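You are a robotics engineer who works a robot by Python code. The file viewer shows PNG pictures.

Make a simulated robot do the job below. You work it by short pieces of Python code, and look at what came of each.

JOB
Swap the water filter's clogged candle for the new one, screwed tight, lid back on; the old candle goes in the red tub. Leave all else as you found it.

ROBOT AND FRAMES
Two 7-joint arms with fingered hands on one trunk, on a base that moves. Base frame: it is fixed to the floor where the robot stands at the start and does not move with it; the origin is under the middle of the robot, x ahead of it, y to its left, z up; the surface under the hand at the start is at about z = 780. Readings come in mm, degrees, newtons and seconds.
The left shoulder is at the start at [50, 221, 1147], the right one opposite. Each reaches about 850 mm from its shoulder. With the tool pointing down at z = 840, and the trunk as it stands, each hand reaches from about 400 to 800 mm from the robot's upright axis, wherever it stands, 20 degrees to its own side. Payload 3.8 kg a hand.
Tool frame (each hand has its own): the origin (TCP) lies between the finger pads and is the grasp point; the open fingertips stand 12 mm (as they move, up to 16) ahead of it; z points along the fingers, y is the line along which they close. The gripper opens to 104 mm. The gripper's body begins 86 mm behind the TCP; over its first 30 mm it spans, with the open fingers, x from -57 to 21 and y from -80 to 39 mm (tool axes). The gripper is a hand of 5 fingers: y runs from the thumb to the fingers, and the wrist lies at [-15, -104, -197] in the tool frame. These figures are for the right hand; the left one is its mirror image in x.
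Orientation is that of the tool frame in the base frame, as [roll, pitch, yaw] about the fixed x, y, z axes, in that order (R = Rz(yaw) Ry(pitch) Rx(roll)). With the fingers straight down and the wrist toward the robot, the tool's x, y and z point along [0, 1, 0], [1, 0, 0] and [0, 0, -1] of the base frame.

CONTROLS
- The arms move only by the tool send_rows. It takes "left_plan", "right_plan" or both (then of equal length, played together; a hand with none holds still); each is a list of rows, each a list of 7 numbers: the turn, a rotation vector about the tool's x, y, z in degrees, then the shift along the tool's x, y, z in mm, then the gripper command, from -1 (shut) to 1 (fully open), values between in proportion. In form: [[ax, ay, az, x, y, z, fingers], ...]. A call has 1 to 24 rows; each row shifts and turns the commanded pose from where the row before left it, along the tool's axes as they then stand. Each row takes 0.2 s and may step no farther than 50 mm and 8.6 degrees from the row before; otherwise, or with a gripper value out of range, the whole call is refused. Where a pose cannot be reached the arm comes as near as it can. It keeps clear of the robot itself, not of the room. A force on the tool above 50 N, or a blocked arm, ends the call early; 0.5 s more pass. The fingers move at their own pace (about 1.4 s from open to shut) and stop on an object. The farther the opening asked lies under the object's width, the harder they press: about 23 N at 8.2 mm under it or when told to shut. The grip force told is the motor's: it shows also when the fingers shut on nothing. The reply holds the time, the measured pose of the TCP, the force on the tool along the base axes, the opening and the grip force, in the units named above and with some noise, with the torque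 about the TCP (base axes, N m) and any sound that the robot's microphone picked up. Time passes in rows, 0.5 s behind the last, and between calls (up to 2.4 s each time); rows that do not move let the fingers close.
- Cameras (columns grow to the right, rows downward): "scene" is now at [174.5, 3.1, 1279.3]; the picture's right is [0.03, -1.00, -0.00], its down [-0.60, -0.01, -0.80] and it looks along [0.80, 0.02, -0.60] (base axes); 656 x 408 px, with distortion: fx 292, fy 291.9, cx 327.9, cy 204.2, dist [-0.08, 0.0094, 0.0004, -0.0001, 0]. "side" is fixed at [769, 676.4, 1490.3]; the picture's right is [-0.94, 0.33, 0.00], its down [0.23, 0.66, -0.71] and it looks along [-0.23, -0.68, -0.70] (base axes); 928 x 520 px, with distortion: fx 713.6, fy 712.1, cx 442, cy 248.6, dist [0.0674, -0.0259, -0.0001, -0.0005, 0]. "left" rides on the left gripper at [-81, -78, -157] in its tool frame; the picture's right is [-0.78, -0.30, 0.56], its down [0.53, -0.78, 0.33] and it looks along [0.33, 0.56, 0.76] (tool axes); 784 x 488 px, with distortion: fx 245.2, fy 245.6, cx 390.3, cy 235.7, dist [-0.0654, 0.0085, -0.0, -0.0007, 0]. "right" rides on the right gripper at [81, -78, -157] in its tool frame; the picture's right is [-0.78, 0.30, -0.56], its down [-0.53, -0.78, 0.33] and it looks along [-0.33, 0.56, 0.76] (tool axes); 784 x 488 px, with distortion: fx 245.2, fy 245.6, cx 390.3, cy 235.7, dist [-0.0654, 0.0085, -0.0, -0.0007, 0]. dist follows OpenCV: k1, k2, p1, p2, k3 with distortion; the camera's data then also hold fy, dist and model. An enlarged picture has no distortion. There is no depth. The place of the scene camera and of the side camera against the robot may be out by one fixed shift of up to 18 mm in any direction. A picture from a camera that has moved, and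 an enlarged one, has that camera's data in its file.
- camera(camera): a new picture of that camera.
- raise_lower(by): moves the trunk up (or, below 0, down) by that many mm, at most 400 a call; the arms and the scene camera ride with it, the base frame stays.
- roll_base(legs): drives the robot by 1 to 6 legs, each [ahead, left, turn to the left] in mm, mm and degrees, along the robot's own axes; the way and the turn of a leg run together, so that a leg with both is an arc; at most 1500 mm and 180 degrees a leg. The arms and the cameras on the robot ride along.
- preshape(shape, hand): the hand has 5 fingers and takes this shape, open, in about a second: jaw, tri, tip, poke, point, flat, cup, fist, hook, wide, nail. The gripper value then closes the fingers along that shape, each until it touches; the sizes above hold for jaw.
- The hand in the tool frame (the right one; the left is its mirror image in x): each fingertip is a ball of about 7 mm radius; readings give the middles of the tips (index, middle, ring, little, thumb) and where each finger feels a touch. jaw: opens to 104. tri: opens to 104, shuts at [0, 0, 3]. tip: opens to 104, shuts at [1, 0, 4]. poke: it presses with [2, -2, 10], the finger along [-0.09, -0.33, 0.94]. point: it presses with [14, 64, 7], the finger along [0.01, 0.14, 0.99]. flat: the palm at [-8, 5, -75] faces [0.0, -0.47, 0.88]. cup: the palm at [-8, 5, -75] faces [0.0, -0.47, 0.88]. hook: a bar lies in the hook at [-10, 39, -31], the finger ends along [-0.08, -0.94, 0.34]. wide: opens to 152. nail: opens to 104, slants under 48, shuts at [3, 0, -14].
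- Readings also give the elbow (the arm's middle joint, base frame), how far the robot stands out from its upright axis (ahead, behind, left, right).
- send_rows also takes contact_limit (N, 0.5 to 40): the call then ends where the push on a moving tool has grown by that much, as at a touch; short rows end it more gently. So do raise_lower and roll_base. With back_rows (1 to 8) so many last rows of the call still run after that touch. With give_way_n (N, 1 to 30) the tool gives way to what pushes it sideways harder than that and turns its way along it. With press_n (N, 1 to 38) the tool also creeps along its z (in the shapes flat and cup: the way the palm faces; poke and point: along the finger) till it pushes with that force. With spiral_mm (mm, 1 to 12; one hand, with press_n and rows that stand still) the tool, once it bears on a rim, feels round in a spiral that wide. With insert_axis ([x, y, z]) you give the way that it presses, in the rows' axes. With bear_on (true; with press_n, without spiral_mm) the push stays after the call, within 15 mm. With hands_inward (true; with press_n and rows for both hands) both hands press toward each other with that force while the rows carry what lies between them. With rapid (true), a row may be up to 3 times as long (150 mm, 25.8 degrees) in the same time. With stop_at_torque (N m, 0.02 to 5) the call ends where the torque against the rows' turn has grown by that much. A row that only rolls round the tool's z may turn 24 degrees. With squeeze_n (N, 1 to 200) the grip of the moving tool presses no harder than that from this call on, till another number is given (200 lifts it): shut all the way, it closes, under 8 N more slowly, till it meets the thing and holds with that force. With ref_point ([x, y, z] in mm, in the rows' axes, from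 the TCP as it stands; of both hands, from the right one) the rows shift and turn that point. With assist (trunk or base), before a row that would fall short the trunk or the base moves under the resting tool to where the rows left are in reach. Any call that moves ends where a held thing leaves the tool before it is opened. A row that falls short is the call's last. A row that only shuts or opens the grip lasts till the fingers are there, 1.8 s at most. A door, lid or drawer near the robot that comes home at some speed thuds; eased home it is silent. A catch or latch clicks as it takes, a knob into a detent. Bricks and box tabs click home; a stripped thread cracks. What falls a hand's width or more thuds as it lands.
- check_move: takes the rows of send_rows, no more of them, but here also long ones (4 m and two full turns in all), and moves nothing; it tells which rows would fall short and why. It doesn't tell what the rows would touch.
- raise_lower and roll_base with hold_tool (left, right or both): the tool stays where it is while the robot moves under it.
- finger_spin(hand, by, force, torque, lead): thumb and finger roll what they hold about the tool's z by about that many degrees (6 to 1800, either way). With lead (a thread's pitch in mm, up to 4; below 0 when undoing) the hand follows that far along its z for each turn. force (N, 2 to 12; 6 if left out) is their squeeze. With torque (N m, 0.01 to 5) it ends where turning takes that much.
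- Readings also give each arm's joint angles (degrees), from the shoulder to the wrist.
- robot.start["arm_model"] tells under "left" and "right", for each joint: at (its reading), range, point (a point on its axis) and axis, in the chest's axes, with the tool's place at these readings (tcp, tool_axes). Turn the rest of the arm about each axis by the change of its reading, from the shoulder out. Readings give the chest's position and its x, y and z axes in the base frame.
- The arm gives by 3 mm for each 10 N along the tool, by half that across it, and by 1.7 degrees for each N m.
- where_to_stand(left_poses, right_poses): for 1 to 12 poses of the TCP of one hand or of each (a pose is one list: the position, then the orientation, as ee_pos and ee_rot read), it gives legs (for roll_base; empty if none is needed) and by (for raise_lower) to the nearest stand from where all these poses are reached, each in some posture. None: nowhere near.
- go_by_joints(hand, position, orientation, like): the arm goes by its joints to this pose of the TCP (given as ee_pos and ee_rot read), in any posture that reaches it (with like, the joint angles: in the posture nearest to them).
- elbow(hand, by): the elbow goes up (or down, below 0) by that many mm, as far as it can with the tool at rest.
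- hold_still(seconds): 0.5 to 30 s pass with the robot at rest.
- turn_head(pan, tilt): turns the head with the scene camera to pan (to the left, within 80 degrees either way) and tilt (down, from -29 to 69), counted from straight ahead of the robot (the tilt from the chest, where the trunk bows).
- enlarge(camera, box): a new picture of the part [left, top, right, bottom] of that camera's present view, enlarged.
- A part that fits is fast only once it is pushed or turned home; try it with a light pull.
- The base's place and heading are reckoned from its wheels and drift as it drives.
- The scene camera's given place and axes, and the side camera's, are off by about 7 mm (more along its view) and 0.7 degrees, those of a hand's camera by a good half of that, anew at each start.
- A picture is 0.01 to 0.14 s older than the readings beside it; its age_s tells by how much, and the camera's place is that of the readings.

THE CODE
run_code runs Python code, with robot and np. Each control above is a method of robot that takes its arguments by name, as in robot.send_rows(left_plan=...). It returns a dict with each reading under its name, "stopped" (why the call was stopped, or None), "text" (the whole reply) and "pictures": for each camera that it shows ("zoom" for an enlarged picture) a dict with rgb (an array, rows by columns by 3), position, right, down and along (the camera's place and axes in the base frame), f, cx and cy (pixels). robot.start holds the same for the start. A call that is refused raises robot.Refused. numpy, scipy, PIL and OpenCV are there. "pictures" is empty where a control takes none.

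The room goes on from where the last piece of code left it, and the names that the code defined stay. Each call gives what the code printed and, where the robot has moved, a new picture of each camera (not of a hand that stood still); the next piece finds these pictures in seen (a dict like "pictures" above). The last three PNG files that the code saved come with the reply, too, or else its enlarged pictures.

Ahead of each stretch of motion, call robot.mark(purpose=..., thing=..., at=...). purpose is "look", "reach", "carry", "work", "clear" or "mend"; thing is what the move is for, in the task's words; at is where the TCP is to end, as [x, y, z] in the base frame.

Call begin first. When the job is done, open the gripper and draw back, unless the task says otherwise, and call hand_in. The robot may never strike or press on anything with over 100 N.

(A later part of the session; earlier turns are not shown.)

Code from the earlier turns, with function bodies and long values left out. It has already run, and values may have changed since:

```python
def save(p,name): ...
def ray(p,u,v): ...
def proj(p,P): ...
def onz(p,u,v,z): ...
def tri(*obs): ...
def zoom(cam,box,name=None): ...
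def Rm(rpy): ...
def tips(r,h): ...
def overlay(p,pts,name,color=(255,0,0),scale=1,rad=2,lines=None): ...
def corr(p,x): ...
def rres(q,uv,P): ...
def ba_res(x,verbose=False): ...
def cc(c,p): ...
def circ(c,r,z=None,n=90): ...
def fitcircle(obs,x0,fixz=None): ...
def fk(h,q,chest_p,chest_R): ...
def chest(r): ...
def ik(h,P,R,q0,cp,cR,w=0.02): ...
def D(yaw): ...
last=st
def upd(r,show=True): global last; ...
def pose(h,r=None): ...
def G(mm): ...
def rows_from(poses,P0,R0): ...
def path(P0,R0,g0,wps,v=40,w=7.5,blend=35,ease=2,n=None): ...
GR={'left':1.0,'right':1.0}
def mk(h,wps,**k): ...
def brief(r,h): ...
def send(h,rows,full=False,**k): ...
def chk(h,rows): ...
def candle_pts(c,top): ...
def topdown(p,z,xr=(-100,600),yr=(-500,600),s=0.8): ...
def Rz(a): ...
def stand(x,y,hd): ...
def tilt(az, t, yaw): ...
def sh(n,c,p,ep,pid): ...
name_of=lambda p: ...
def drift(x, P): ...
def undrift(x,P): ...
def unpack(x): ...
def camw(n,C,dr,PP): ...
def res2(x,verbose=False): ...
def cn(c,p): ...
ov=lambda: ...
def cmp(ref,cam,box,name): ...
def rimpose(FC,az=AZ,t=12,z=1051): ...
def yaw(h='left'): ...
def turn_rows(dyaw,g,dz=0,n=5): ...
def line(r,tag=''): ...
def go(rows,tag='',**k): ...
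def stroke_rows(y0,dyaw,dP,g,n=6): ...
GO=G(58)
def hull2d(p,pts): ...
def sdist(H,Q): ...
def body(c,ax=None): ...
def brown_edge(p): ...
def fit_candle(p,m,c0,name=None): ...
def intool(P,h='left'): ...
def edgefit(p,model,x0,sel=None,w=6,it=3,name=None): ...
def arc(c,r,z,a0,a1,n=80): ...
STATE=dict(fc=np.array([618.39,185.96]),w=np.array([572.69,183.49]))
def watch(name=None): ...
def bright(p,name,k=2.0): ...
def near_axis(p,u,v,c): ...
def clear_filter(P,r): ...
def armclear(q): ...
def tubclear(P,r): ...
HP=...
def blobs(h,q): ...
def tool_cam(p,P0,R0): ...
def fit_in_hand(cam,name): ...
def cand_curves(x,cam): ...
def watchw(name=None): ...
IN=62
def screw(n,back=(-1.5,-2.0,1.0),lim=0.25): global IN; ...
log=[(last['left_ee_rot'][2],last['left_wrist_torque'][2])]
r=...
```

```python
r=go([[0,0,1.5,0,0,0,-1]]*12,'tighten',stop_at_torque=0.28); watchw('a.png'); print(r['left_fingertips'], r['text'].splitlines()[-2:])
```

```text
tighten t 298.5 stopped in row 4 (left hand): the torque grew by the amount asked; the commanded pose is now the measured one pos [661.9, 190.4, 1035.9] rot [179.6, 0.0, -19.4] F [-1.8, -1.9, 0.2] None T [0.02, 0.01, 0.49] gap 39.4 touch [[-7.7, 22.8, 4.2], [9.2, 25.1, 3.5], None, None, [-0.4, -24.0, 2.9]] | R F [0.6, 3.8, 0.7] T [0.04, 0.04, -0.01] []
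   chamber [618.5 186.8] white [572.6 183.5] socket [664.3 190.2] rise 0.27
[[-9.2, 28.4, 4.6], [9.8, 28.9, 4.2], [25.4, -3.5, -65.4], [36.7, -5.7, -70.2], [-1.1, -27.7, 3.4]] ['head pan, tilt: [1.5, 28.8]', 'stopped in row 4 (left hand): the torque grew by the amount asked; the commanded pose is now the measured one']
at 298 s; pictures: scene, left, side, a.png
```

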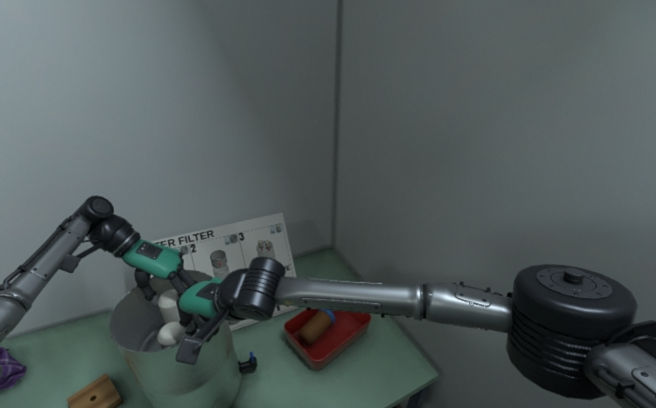

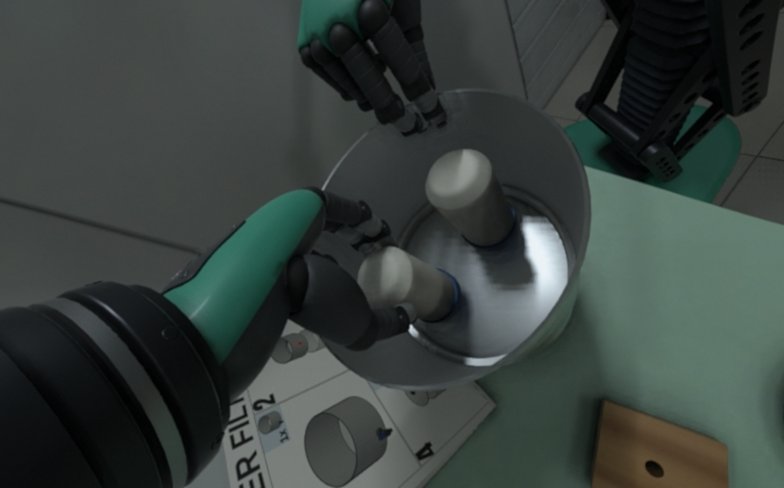

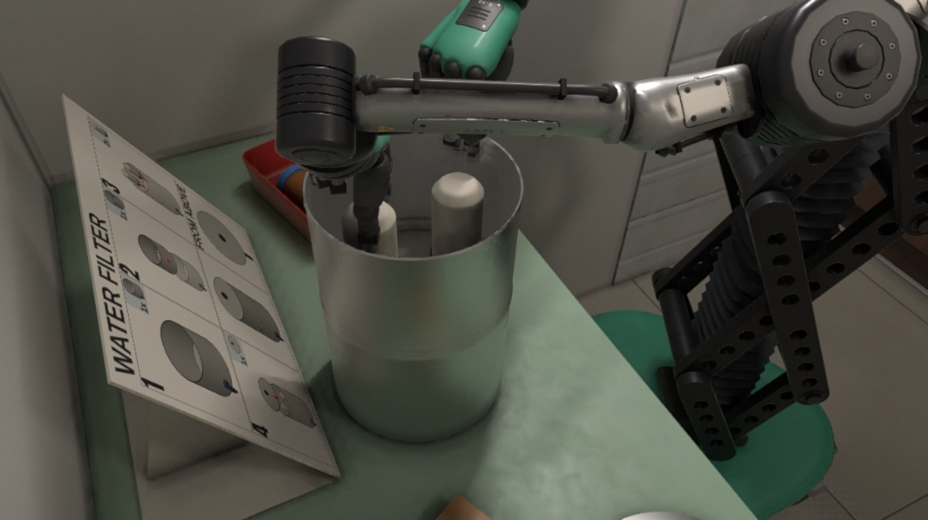

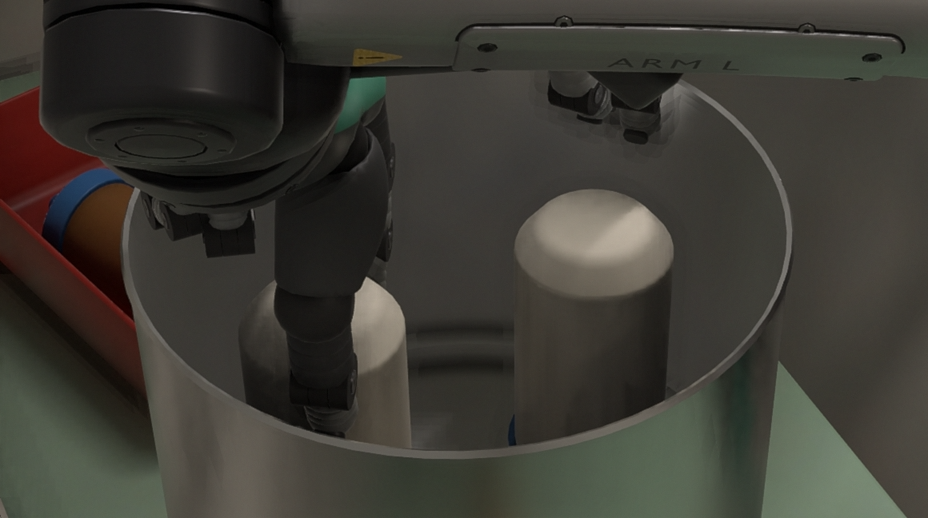

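```python
LID=np.array([484,537.7,822.5])
robot.mark(purpose="clear",thing="new candle",at=[662,190,1110])
r=go([[0,0,0,0,0,0,GO]],'open')
r=send('right',[[0,0,0,0,0,0,G(34)]])
PL,RL=pose('left'); PRr,RRr=pose('right'); cp,cR=chest(last); gr=G(34)
lp=path(PL,RL,GO,[(PL+[0,0,62],RL,GO),([640,240,1135],D(0),GO),([530,450,1070],D(60),G(60)),([LID[0],LID[1],930],D(95),G(60)),([LID[0],LID[1],860],D(100),G(60))],v=40,w=8,blend=22)
PARK2=np.array([560,-40,1240.])
rp=path(PRr,RRr,gr,[(PRr-RRr[:,2]*55,RRr,gr),(PARK2,D(90),G(60))],v=36,w=7,blend=22)
rp+=[rp[-1]]*(len(lp)-len(rp))
qL=np.array(last['left_joint angles']); qR=np.array(last['right_joint angles']); ok=True
for (a,Ra,_),(b,Rb,_) in zip(lp,rp):
    qL,e1_=ik('left',a,Ra,qL,cp,cR,w=.05); qR,e2_=ik('right',b,Rb,qR,cp,cR,w=.05); bl,el=blobs('left',qL); br,er=blobs('right',qR)
    c2_=min(clear_filter(a+Ra@np.array(x,float),r_) for x,r_ in HP[:11])
    print(a.round(),qL.round(),round(armclear(qL)),round(c2_),round(min(np.linalg.norm(p-q_)-r1-r2 for p,r1 in bl[:-2] for q_,r2 in br)),er.round())
rowsL=rows_from(lp,PL,RL); rowsR=rows_from(rp,PRr,RRr)
t=robot.check_move(left_plan=rowsL[:24],right_plan=rowsR[:24])['text']; print(len(rowsL),t)
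```

```text
open t 300.0 None pos [662.0, 190.9, 1035.6] rot [179.6, 0.0, -20.2] F [-1.0, -0.3, 1.2] [-0.61, -0.78, 0.67] T [0.0, -0.01, 0.02] gap 58.7 touch None | R F [-0.6, 2.3, 0.3] T [-0.02, -0.01, -0.04] []
right t 301.8 stop None pos [539.7, 125.5, 1054.3] rot [167.9, 0.0, 129.8] F [-1.4, 0.8, -0.3] T [0.0, -0.03, 0.02] gap 34.1 grip 0.2 q [74.6, 5.9, -94.7, 81.5, -124.5, 35.3, -153.4]
[ 662.  190. 1045.] [ 52.  35. -24.  50.  78. -98. -90.] -16 -33 41 [ 231. -230. 1284.]
[ 662.  190. 1075.] [  53.   36.  -24.   53.   79. -100.  -87.] 13 -4 46 [ 230. -238. 1295.]
[ 658.  199. 1103.] [  52.   39.  -22.   59.   80. -101.  -80.] 42 25 56 [ 228. -249. 1310.]
[ 650.  218. 1118.] [ 46.  44. -17.  68.  82. -99. -71.] 56 39 78 [ 226. -259. 1323.]
[ 641.  238. 1131.] [ 40.  48. -12.  76.  83. -97. -62.] 69 52 110 [ 223. -266. 1336.]
[ 628.  264. 1128.] [ 30.  52.  -5.  84.  84. -93. -55.] 66 49 151 [ 221. -272. 1350.]
[ 613.  291. 1119.] [ 18.  54.   5.  91.  83. -89. -50.] 57 40 197 [ 219. -275. 1363.]
[ 599.  319. 1111.] [  6.  54.  16.  96.  81. -87. -45.] 52 32 249 [ 217. -277. 1377.]
[ 584.  346. 1102.] [ -3.  50.  26. 101.  77. -86. -41.] 56 29 290 [ 217. -277. 1386.]
[ 570.  374. 1094.] [-10.  46.  34. 105.  73. -86. -37.] 69 48 311 [ 217. -276. 1390.]
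[ 556.  401. 1085.] [-16.  42.  41. 108.  69. -85. -34.] 89 76 326 [ 217. -276. 1390.]
[ 541.  429. 1077.] [-20.  38.  46. 111.  66. -84. -31.] 114 101 342 [ 217. -276. 1390.]
[ 528.  454. 1062.] [-23.  33.  50. 113.  62. -82. -28.] 137 128 359 [ 217. -276. 1390.]
[ 517.  474. 1031.] [-25.  28.  51. 113.  56. -78. -26.] 155 152 378 [ 217. -276. 1390.]
[ 507.  494. 1000.] [-27.  23.  51. 112.  51. -73. -23.] 178 180 400 [ 217. -276. 1390.]
[497. 514. 968.] [-27.  19.  52. 110.  46. -69. -20.] 199 208 423 [ 217. -276. 1390.]
[487. 532. 936.] [-26.  15.  52. 107.  41. -64. -17.] 198 236 447 [ 217. -276. 1390.]
[484. 538. 899.] [-25.  13.  50. 102.  37. -58. -17.] 195 246 468 [ 217. -276. 1390.]
[484. 538. 870.] [-23.  11.  49.  98.  35. -54. -17.] 191 248 476 [ 217. -276. 1390.]
[484. 538. 860.] [-23.  11.  49.  96.  34. -53. -17.] 190 249 479 [ 217. -276. 1390.]
20 every row is in reach
left fingertips at the last pose, as now bent (base frame): [[522.0, 536.0, 857.0], [518.0, 553.0, 857.0], [473.0, 561.0, 917.0], [469.0, 572.0, 923.0], [448.0, 531.0, 858.0]]
right fingertips at the last pose, as now bent (base frame): [[585.0, -32.0, 1235.0], [585.0, -50.0, 1235.0], [554.0, -66.0, 1295.0], [553.0, -78.0, 1302.0], [536.0, -41.0, 1236.0]]
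at 302 s; pictures: scene, right, left, side
```

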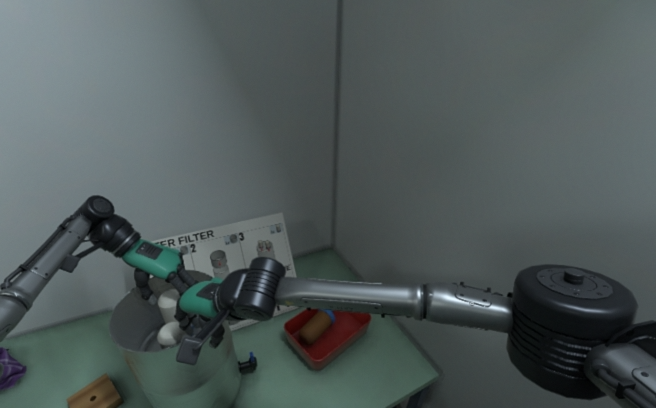

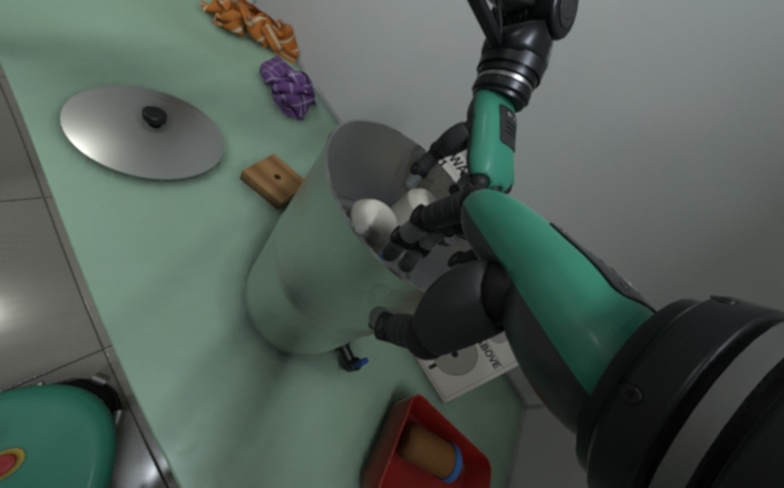

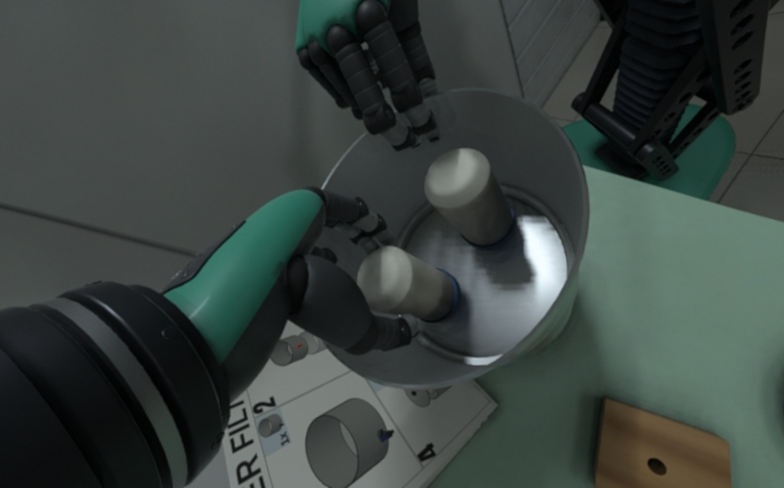

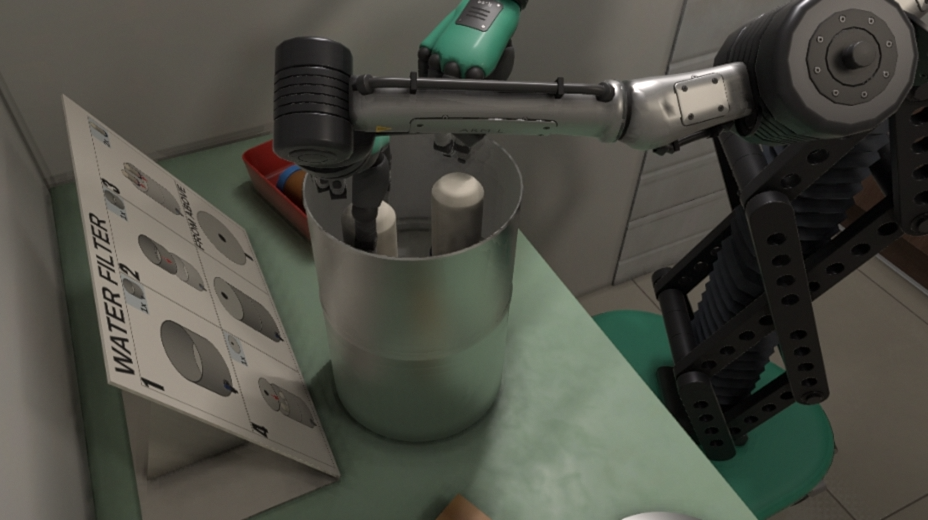

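```python
lp=path(PL,RL,GO,[(PL+[0,0,62],RL,GO),([640,240,1135],D(-2),GO),([530,450,1070],D(45),G(60)),([LID[0],LID[1],930],D(72),G(60)),([LID[0],LID[1],855],D(75),G(60))],v=40,w=8,blend=22)
rp=path(PRr,RRr,gr,[(PRr-RRr[:,2]*55,RRr,gr),(PARK2,D(90),1.0)],v=36,w=7,blend=22)
rp=[(a,b,gr if i<3 else c) for i,(a,b,c) in enumerate(rp)]; rp+=[rp[-1]]*(len(lp)-len(rp))
rowsL=rows_from(lp,PL,RL); rowsR=rows_from(rp,PRr,RRr)
t=robot.check_move(left_plan=rowsL,right_plan=rowsR)['text']; print(len(rowsL),t)
if 'every row is in reach' in t:
    robot.mark(purpose="reach",thing="filter lid",at=LID.tolist())
    r=upd(robot.send_rows(left_plan=rowsL,right_plan=rowsR)); GR.update(left=G(60),right=1.0)
    watchw('a.png')
    z=cn('right',zoom('right',[30,90,260,270])); bright(z,'b.png',1.3)
    kz=cn('left',zoom('left',[350,230,470,340])); overlay(kz,np.r_[circ([484,537.7,823.5],16),circ([484,537.7,813],16),tips(last,'left')],'c.png',rad=1)
```

```text
19 every row is in reach
left fingertips at the last pose, as now bent (base frame): [[518.0, 520.0, 852.0], [522.0, 537.0, 852.0], [484.0, 563.0, 912.0], [485.0, 575.0, 918.0], [449.0, 547.0, 853.0]]
right fingertips at the last pose, as now bent (base frame): [[585.0, -32.0, 1235.0], [585.0, -50.0, 1235.0], [554.0, -66.0, 1295.0], [553.0, -78.0, 1302.0], [536.0, -41.0, 1236.0]]
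time: 306.1
left_ee_pos: [485.3, 537.3, 856.3]
left_ee_rot: [180.0, 0.0, 74.9]
left_contact_force: [0.3, 0.6, -0.1]
left_wrist_torque: [0.03, 0.0, -0.02]
left_finger_gap: 59.6
left_gripper_force: 0.0
left_shape: tri
left_fingertips: [[-8.3, 37.5, 4.1], [9.2, 36.9, 2.5], [24.6, -7.6, -55.6], [37.7, -9.4, -61.5], [0.0, -38.3, 2.7]]
left_joint angles: [-26.7, 22.0, 45.7, 86.8, 60.1, -54.7, -46.2]
left_elbow: [94.5, 447.3, 1119.0]
right_ee_pos: [558.4, -42.5, 1239.5]
right_ee_rot: [-179.9, 0.1, 90.3]
right_contact_force: [0.0, -1.5, 0.3]
right_wrist_torque: [-0.01, 0.0, -0.01]
right_finger_gap: 102.8
right_gripper_force: 0.0
right_shape: tri
right_fingertips: [[9.1, 56.0, 2.8], [-8.0, 59.1, 3.6], [-25.4, -7.0, -55.4], [-35.9, -6.7, -61.6], [-0.2, -59.2, 2.1]]
right_joint angles: [95.4, 16.3, -84.1, 85.9, -113.0, 72.9, -130.2]
right_elbow: [215.0, -278.8, 1391.7]
left joints allow a turn about the tool's z of: [140.0, -230.0]
right joints allow a turn about the tool's z of: [90.0, -30.0]
trunk travel left (down, up): [-431.0, 26.0]
robot x, y, heading: [40.6, 86.7, -22.3]
stands out: [603.0, 357.0, 647.0, 359.0]
chest position: [16.8, 99.6, 1360.9]
chest axes: [[0.9251, -0.3797, -0.0024], [0.3797, 0.9251, -0.0001], [0.0023, -0.0008, 1.0]]
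head pan, tilt: [1.5, 28.8]
   chamber [618.5 186.8] white [572.7 183.5] socket [664.2 190.1] rise 0.17
at 306 s; pictures: scene, right, left, side, a.png, b.png, c.png
```

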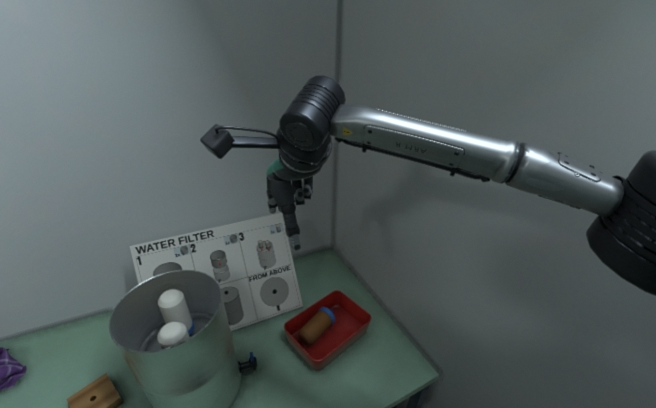

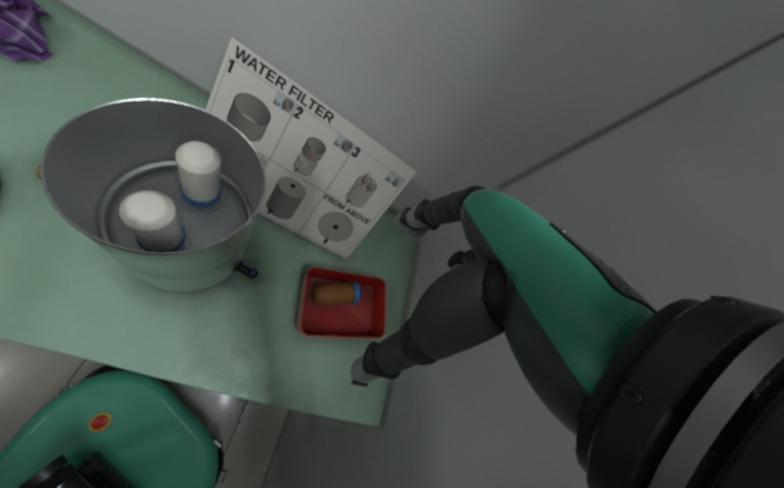

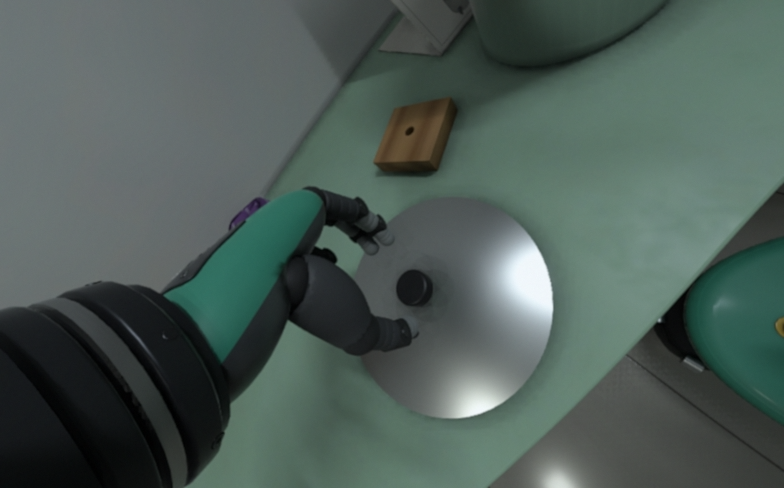

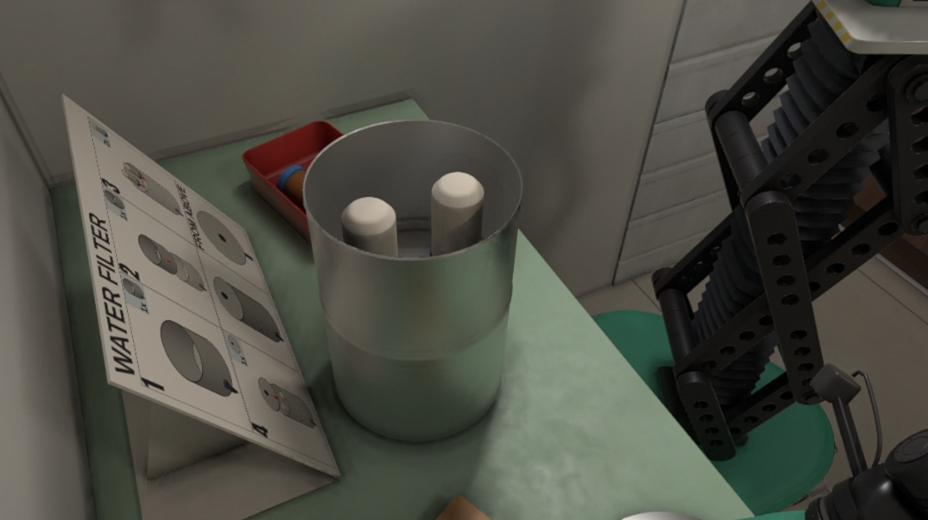

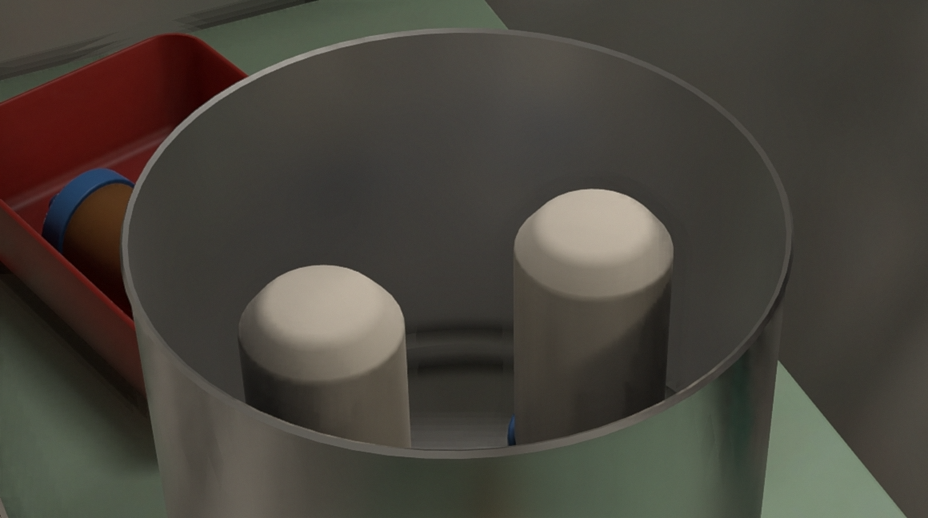

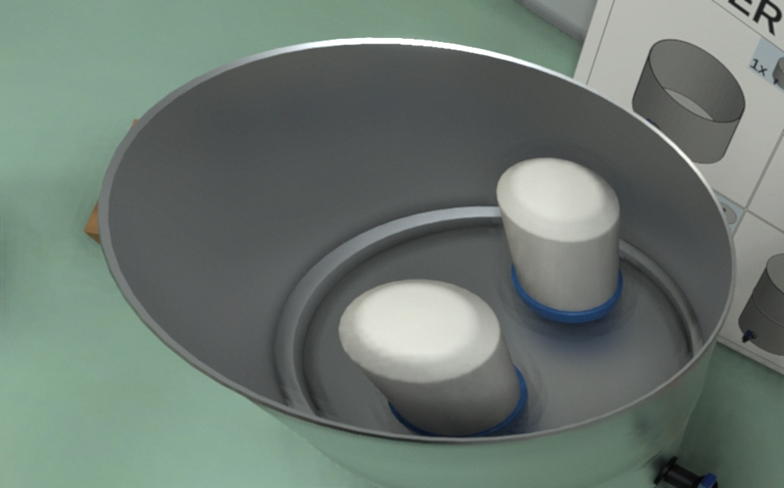

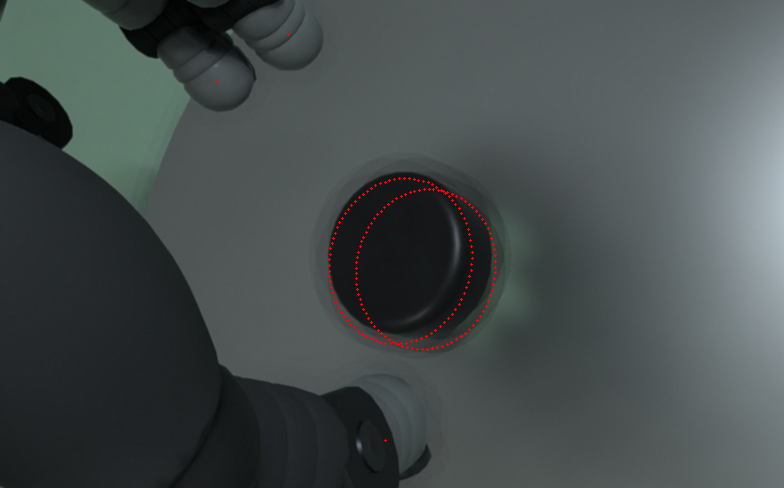

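```python
LID=np.array([485.3,537.5,821.8])
rows,ps=mk('left',[(LID,D(75),G(52))],n=4,ease=1.5)
r=go(rows+[[0,0,0,0,0,0,-1]],'grip'); tc=r.get('left_touch'); LG=pose('left')
if tc and None not in (tc[0],tc[1],tc[4]) and 17<r['left_finger_gap']<26:
    PL,RL=pose('left'); TOP=np.array([617.2,186.6,1102.5])
    lp=path(PL,RL,-1,[(PL+[0,0,120],D(75),-1),([515,470,1130],D(72),-1),([540,400,1150],D(70),-1),([TOP[0],TOP[1],1150],D(60),-1),([TOP[0],TOP[1],1122],D(60),-1)],v=38,w=7,blend=25)
    print(np.array([[*p[0],np.linalg.norm(p[0][:2]-TOP[:2])] for p in lp]).round())
    rows=rows_from(lp,PL,RL); t=robot.check_move(left_plan=rows)['text']; print(len(rows),t)
    if 'every row is in reach' in t:
        robot.mark(purpose="carry",thing="filter lid",at=TOP.tolist())
        r=go(rows,'carry')
        w1=cn('side',zoom('side',[285,85,545,285],'a.png')); w2=cn('scene',zoom('scene',[95,240,240,365],'b.png')); w3=cn('right',zoom('right',[20,70,280,270],'c.png'))
```

```text
grip t 308.6 None pos [485.0, 536.4, 821.4] rot [-180.0, -0.2, 75.2] F [0.7, -0.1, 0.7] None T [-0.04, 0.01, 0.0] gap 25.8 touch [None, [6.0, 10.7, 5.0], None, None, [-1.2, -18.1, 3.6]] | R F [0.9, -0.4, -0.1] T [0.0, -0.01, 0.01] []
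at 309 s; pictures: scene, left, side
```

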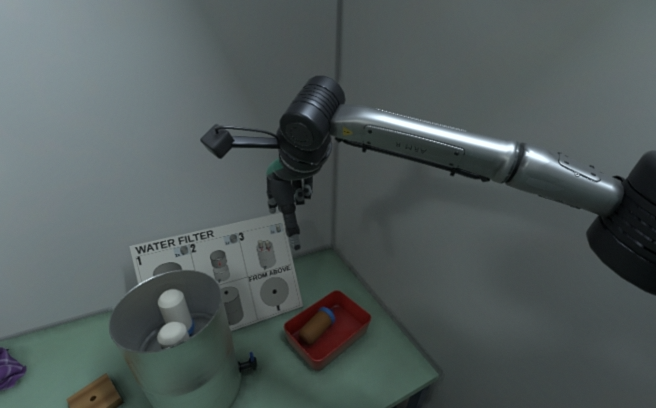

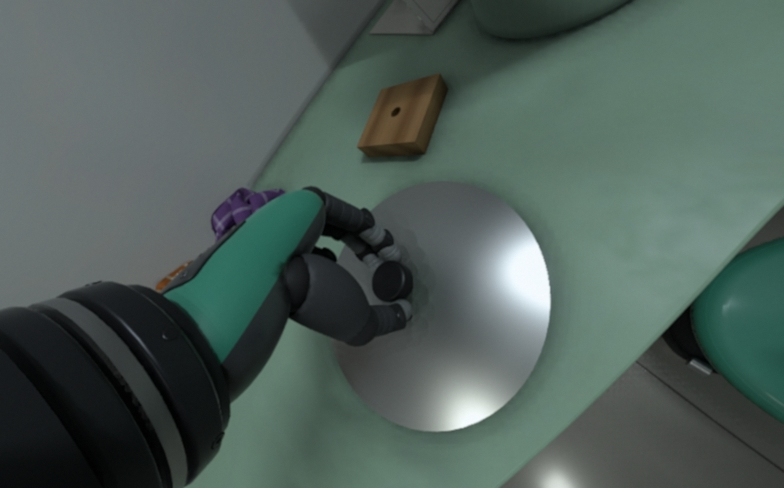

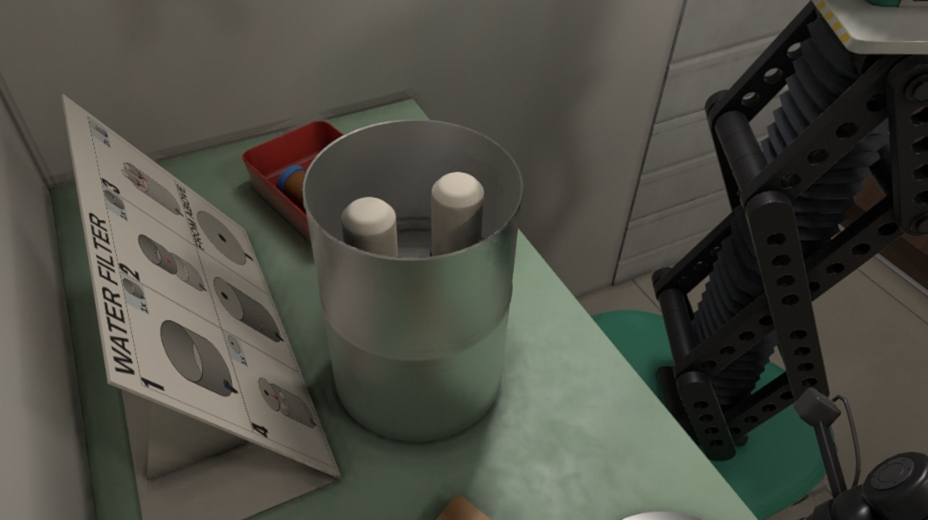

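```python
print(last['left_gripper_force'],last['left_fingertips'])
r=go([[0,0,0,0,0,0,-1]]*2,'grip'); print(r['left_gripper_force'],r['left_fingertips'])
kz=cn('left',zoom('left',[340,220,450,335])); bright(kz,'a.png',1.8)
```

```text
7.0 [[-9.0, 17.9, 3.6], [8.8, 17.1, 3.9], [25.1, -6.9, -54.8], [35.5, -7.8, -62.2], [0.3, -26.0, 2.8]]
grip t 309.5 None pos [484.6, 536.8, 821.3] rot [-180.0, 0.1, 75.3] F [-0.4, -0.2, 0.0] [-0.54, 0.36, 0.58] T [-0.02, -0.01, 0.0] gap 22.5 touch [[-7.1, 11.3, 5.0], [6.4, 10.5, 3.8], None, None, [-0.2, -17.7, 2.7]] | R F [0.1, -0.6, 0.0] T [-0.02, -0.01, -0.02] []
15.6 [[-9.1, 16.5, 4.3], [9.3, 14.7, 2.9], [24.8, -5.9, -61.9], [36.2, -7.1, -67.1], [-0.3, -21.9, 3.8]]
at 309 s; pictures: scene, left, side, a.png
```

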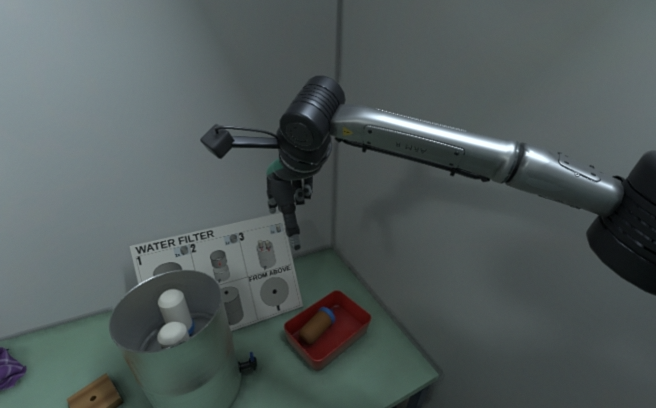

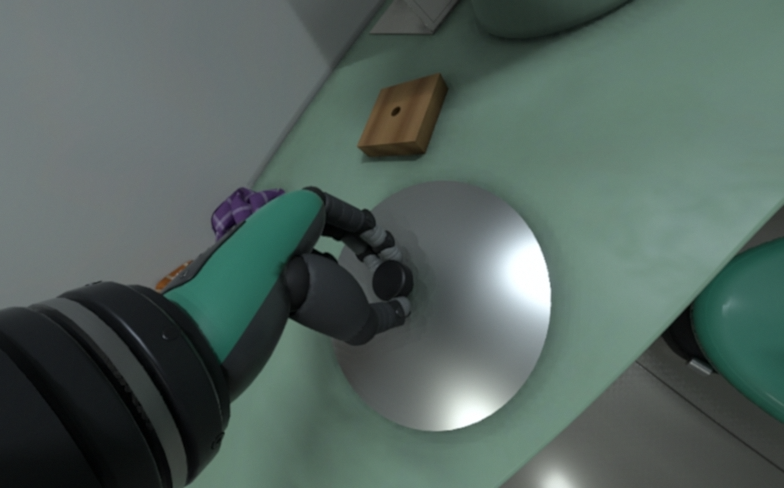

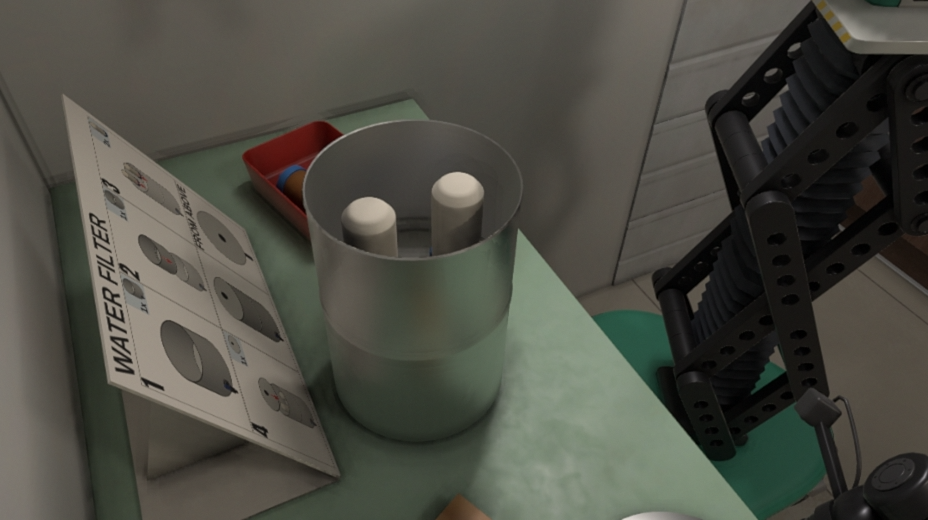

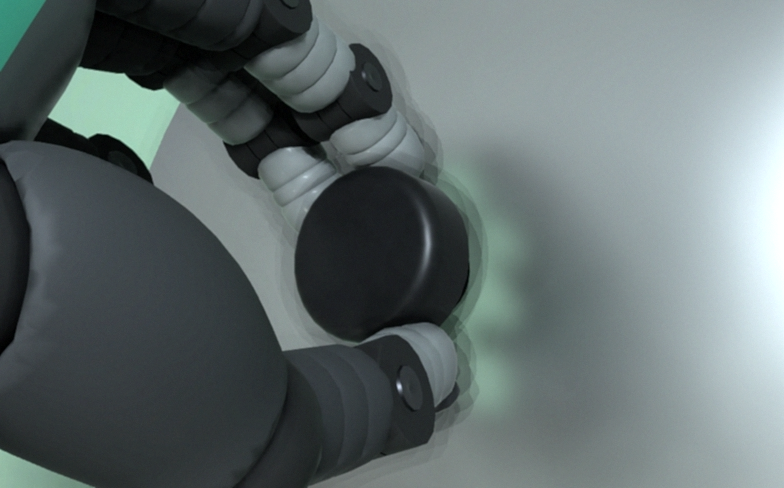

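```python
LG=pose('left'); PL,RL=pose('left'); TOP=np.array([619.3,185.8,1102.0])
lp=path(PL,RL,-1,[(PL+[0,0,120],D(75),-1),([515,470,1130],D(72),-1),([540,400,1150],D(70),-1),([TOP[0],TOP[1],1150],D(60),-1),([TOP[0],TOP[1],1120],D(60),-1)],v=38,w=7,blend=22,ease=2.5)
print(np.array([[*p[0],np.linalg.norm(p[0][:2]-TOP[:2])] for p in lp]).round())
rows=rows_from(lp,PL,RL); t=robot.check_move(left_plan=rows)['text']; print(len(rows),t)
if 'every row is in reach' in t:
    robot.mark(purpose="carry",thing="filter lid",at=TOP.tolist())
    r=go(rows,'carry')
    w1=cn('side',zoom('side',[285,85,545,285],'a.png')); w2=cn('scene',zoom('scene',[95,240,240,365],'b.png')); w3=cn('right',zoom('right',[20,70,280,270],'c.png'))
```

```text
[[ 485.  537.  829.  376.]
 [ 485.  537.  851.  376.]
 [ 485.  537.  887.  376.]
 [ 485.  537.  925.  376.]
 [ 488.  530.  961.  368.]
 [ 493.  517.  996.  355.]
 [ 499.  505. 1031.  341.]
 [ 505.  493. 1066.  328.]
 [ 510.  480. 1101.  314.]
 [ 518.  462. 1130.  295.]
 [ 529.  430. 1141.  260.]
 [ 542.  396. 1149.  224.]
 [ 555.  360. 1150.  186.]
 [ 568.  325. 1150.  149.]
 [ 581.  290. 1150.  111.]
 [ 594.  255. 1150.   73.]
 [ 607.  219. 1150.   36.]
 [ 617.  191. 1144.    6.]
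 [ 619.  186. 1128.    0.]
 [ 619.  186. 1120.    0.]]
20 every row is in reach
left fingertips at the last pose, as now bent (base frame): [[627.0, 170.0, 1115.0], [635.0, 186.0, 1116.0], [624.0, 210.0, 1181.0], [629.0, 220.0, 1187.0], [599.0, 197.0, 1116.0]]
carry t 314.7 None pos [617.5, 185.9, 1120.2] rot [-180.0, -0.3, 59.9] F [-0.6, -0.7, -2.0] None T [0.03, 0.0, 0.0] gap 19.5 touch [[-6.9, 13.0, 4.7], [7.3, 11.0, 3.0], None, None, [-1.5, -16.8, 3.5]] | R F [-0.8, 0.3, -0.4] T [-0.03, 0.04, 0.01] []
at 315 s; pictures: scene, left, side, a.png, b.png, c.png
```

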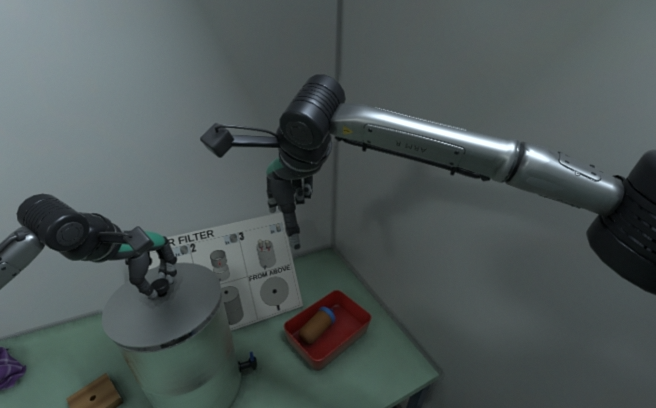

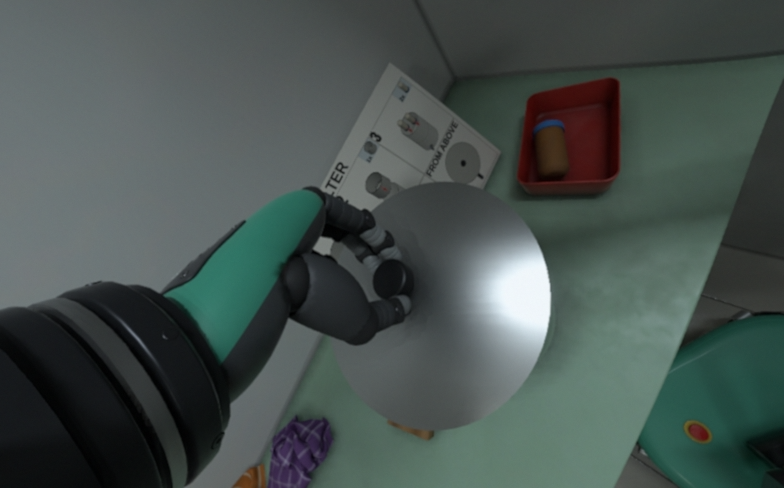

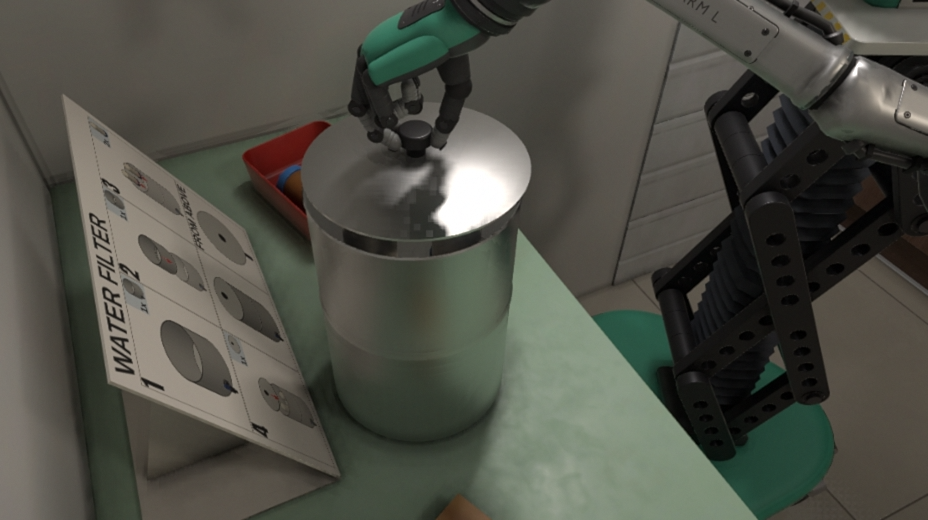

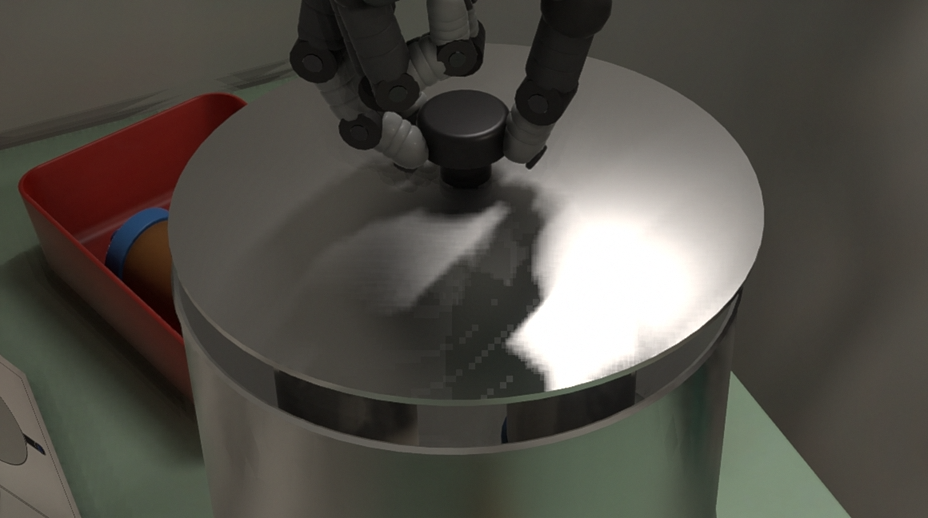

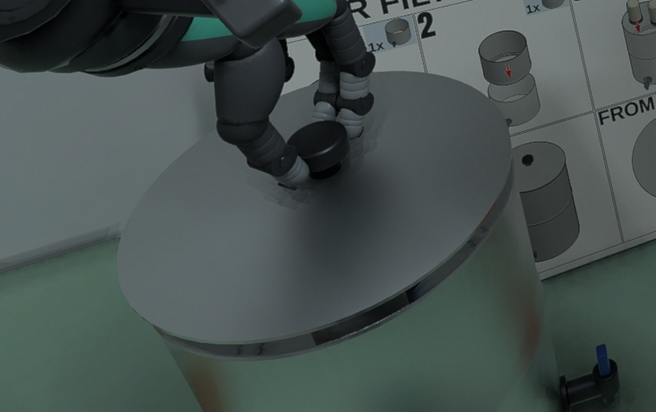

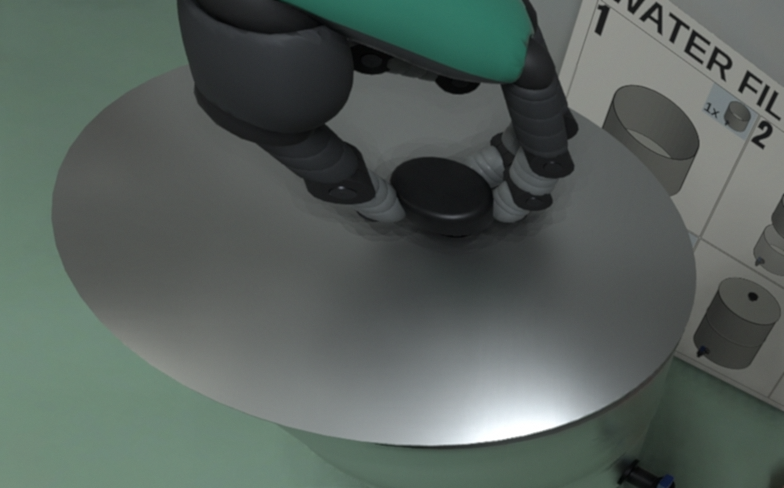

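```python
np.set_printoptions(precision=2,suppress=True)
kt=tri((w1,464,114),(w2,318,143)); print('knob',kt)
zl_=kt[0][2]-36.3
cs=edgefit(w1,lambda x:arc(x,101.2,1067,10,140),STATE['fc'],w=3,it=4); cs2=edgefit(w2,lambda x:arc(x,101.2,1067,150,250),STATE['fc'],w=4,it=4,name='a.png')
print('rim side',cs,STATE['fc'],'rim scene',cs2)
for z_ in(zl_-1,zl_,zl_+1):
    l1=edgefit(w1,lambda x:arc(x,x[2],z_,-80,230,160),[*kt[0][:2],102.5],w=6,it=4,name='b.png')
    l2=edgefit(w2,lambda x:arc(x,x[2],z_,45,320,160),[*kt[0][:2],102.5],w=6,it=4,name='c.png')
    print(round(z_,1),l1,l2,'offs',l1[:2]-STATE['fc'],l2[:2]-cs2)
np.set_printoptions(precision=1,suppress=True)
```

```text
knob (array([ 613.5 ,  184.28, 1122.67]), [1.1, 1.1])
rim side [618.46 186.71] [618.46 186.8 ] rim scene [620.92 187.24]
1085.4 [613.87 182.65 103.88] [617.48 187.86 103.34] offs [-4.58 -4.15] [-3.44  0.62]
1086.4 [614.28 183.9  103.61] [616.37 187.51 103.09] offs [-4.17 -2.9 ] [-4.55  0.27]
1087.4 [614.67 185.2  103.37] [615.28 187.18 102.86] offs [-3.78 -1.6 ] [-5.64 -0.05]
at 315 s; pictures: a.png, b.png, c.png
```

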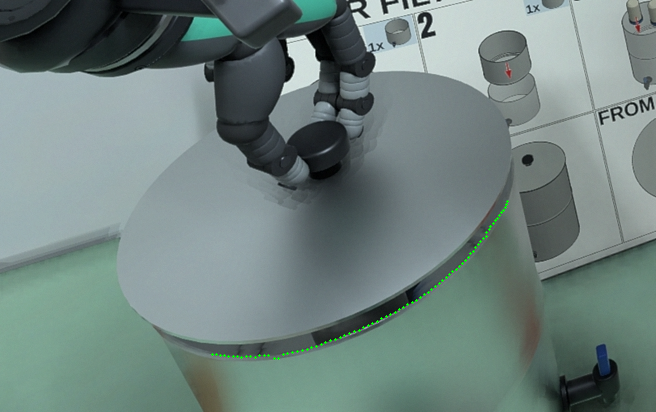

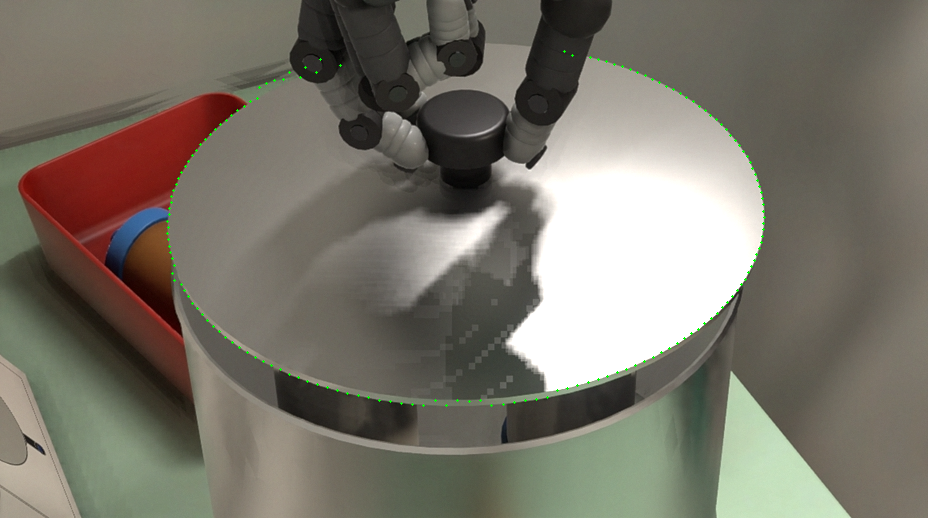

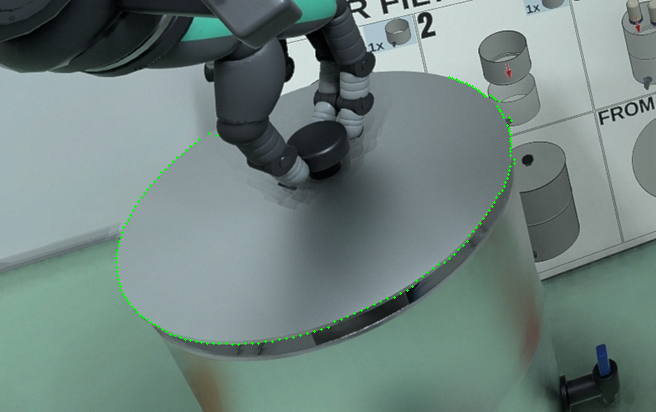

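```python
P0,R0=pose('left'); d=R0.T@np.array([1.7,0.1,-3.]); dz=R0.T@np.array([0,0,-1.])
r=go([[0,0,0,*d,-1]]*2+[[0,0,0,*(dz*3),-1]]*7,'seat',contact_limit=6)
w1=cn('side',zoom('side',[285,85,545,285],'a.png')); w2=cn('scene',zoom('scene',[95,240,240,365],'b.png'))
```

```text
seat t 317.0 stopped in row 9 (left hand): the force on the tool changed by as much as was asked; the commanded pose now lies on the row's line, as far along as the tool got pos [620.9, 185.2, 1101.5] rot [179.6, -0.3, 59.9] F [0.2, -0.3, -0.4] None T [-0.03, -0.02, -0.03] gap 19.6 touch [[-6.9, 13.5, 3.9], [6.7, 11.7, 4.1], None, None, [-1.2, -16.8, 2.5]] | R F [0.6, 0.0, -0.2] T [-0.02, 0.01, -0.02] []
at 317 s; pictures: scene, left, side, a.png, b.png
```

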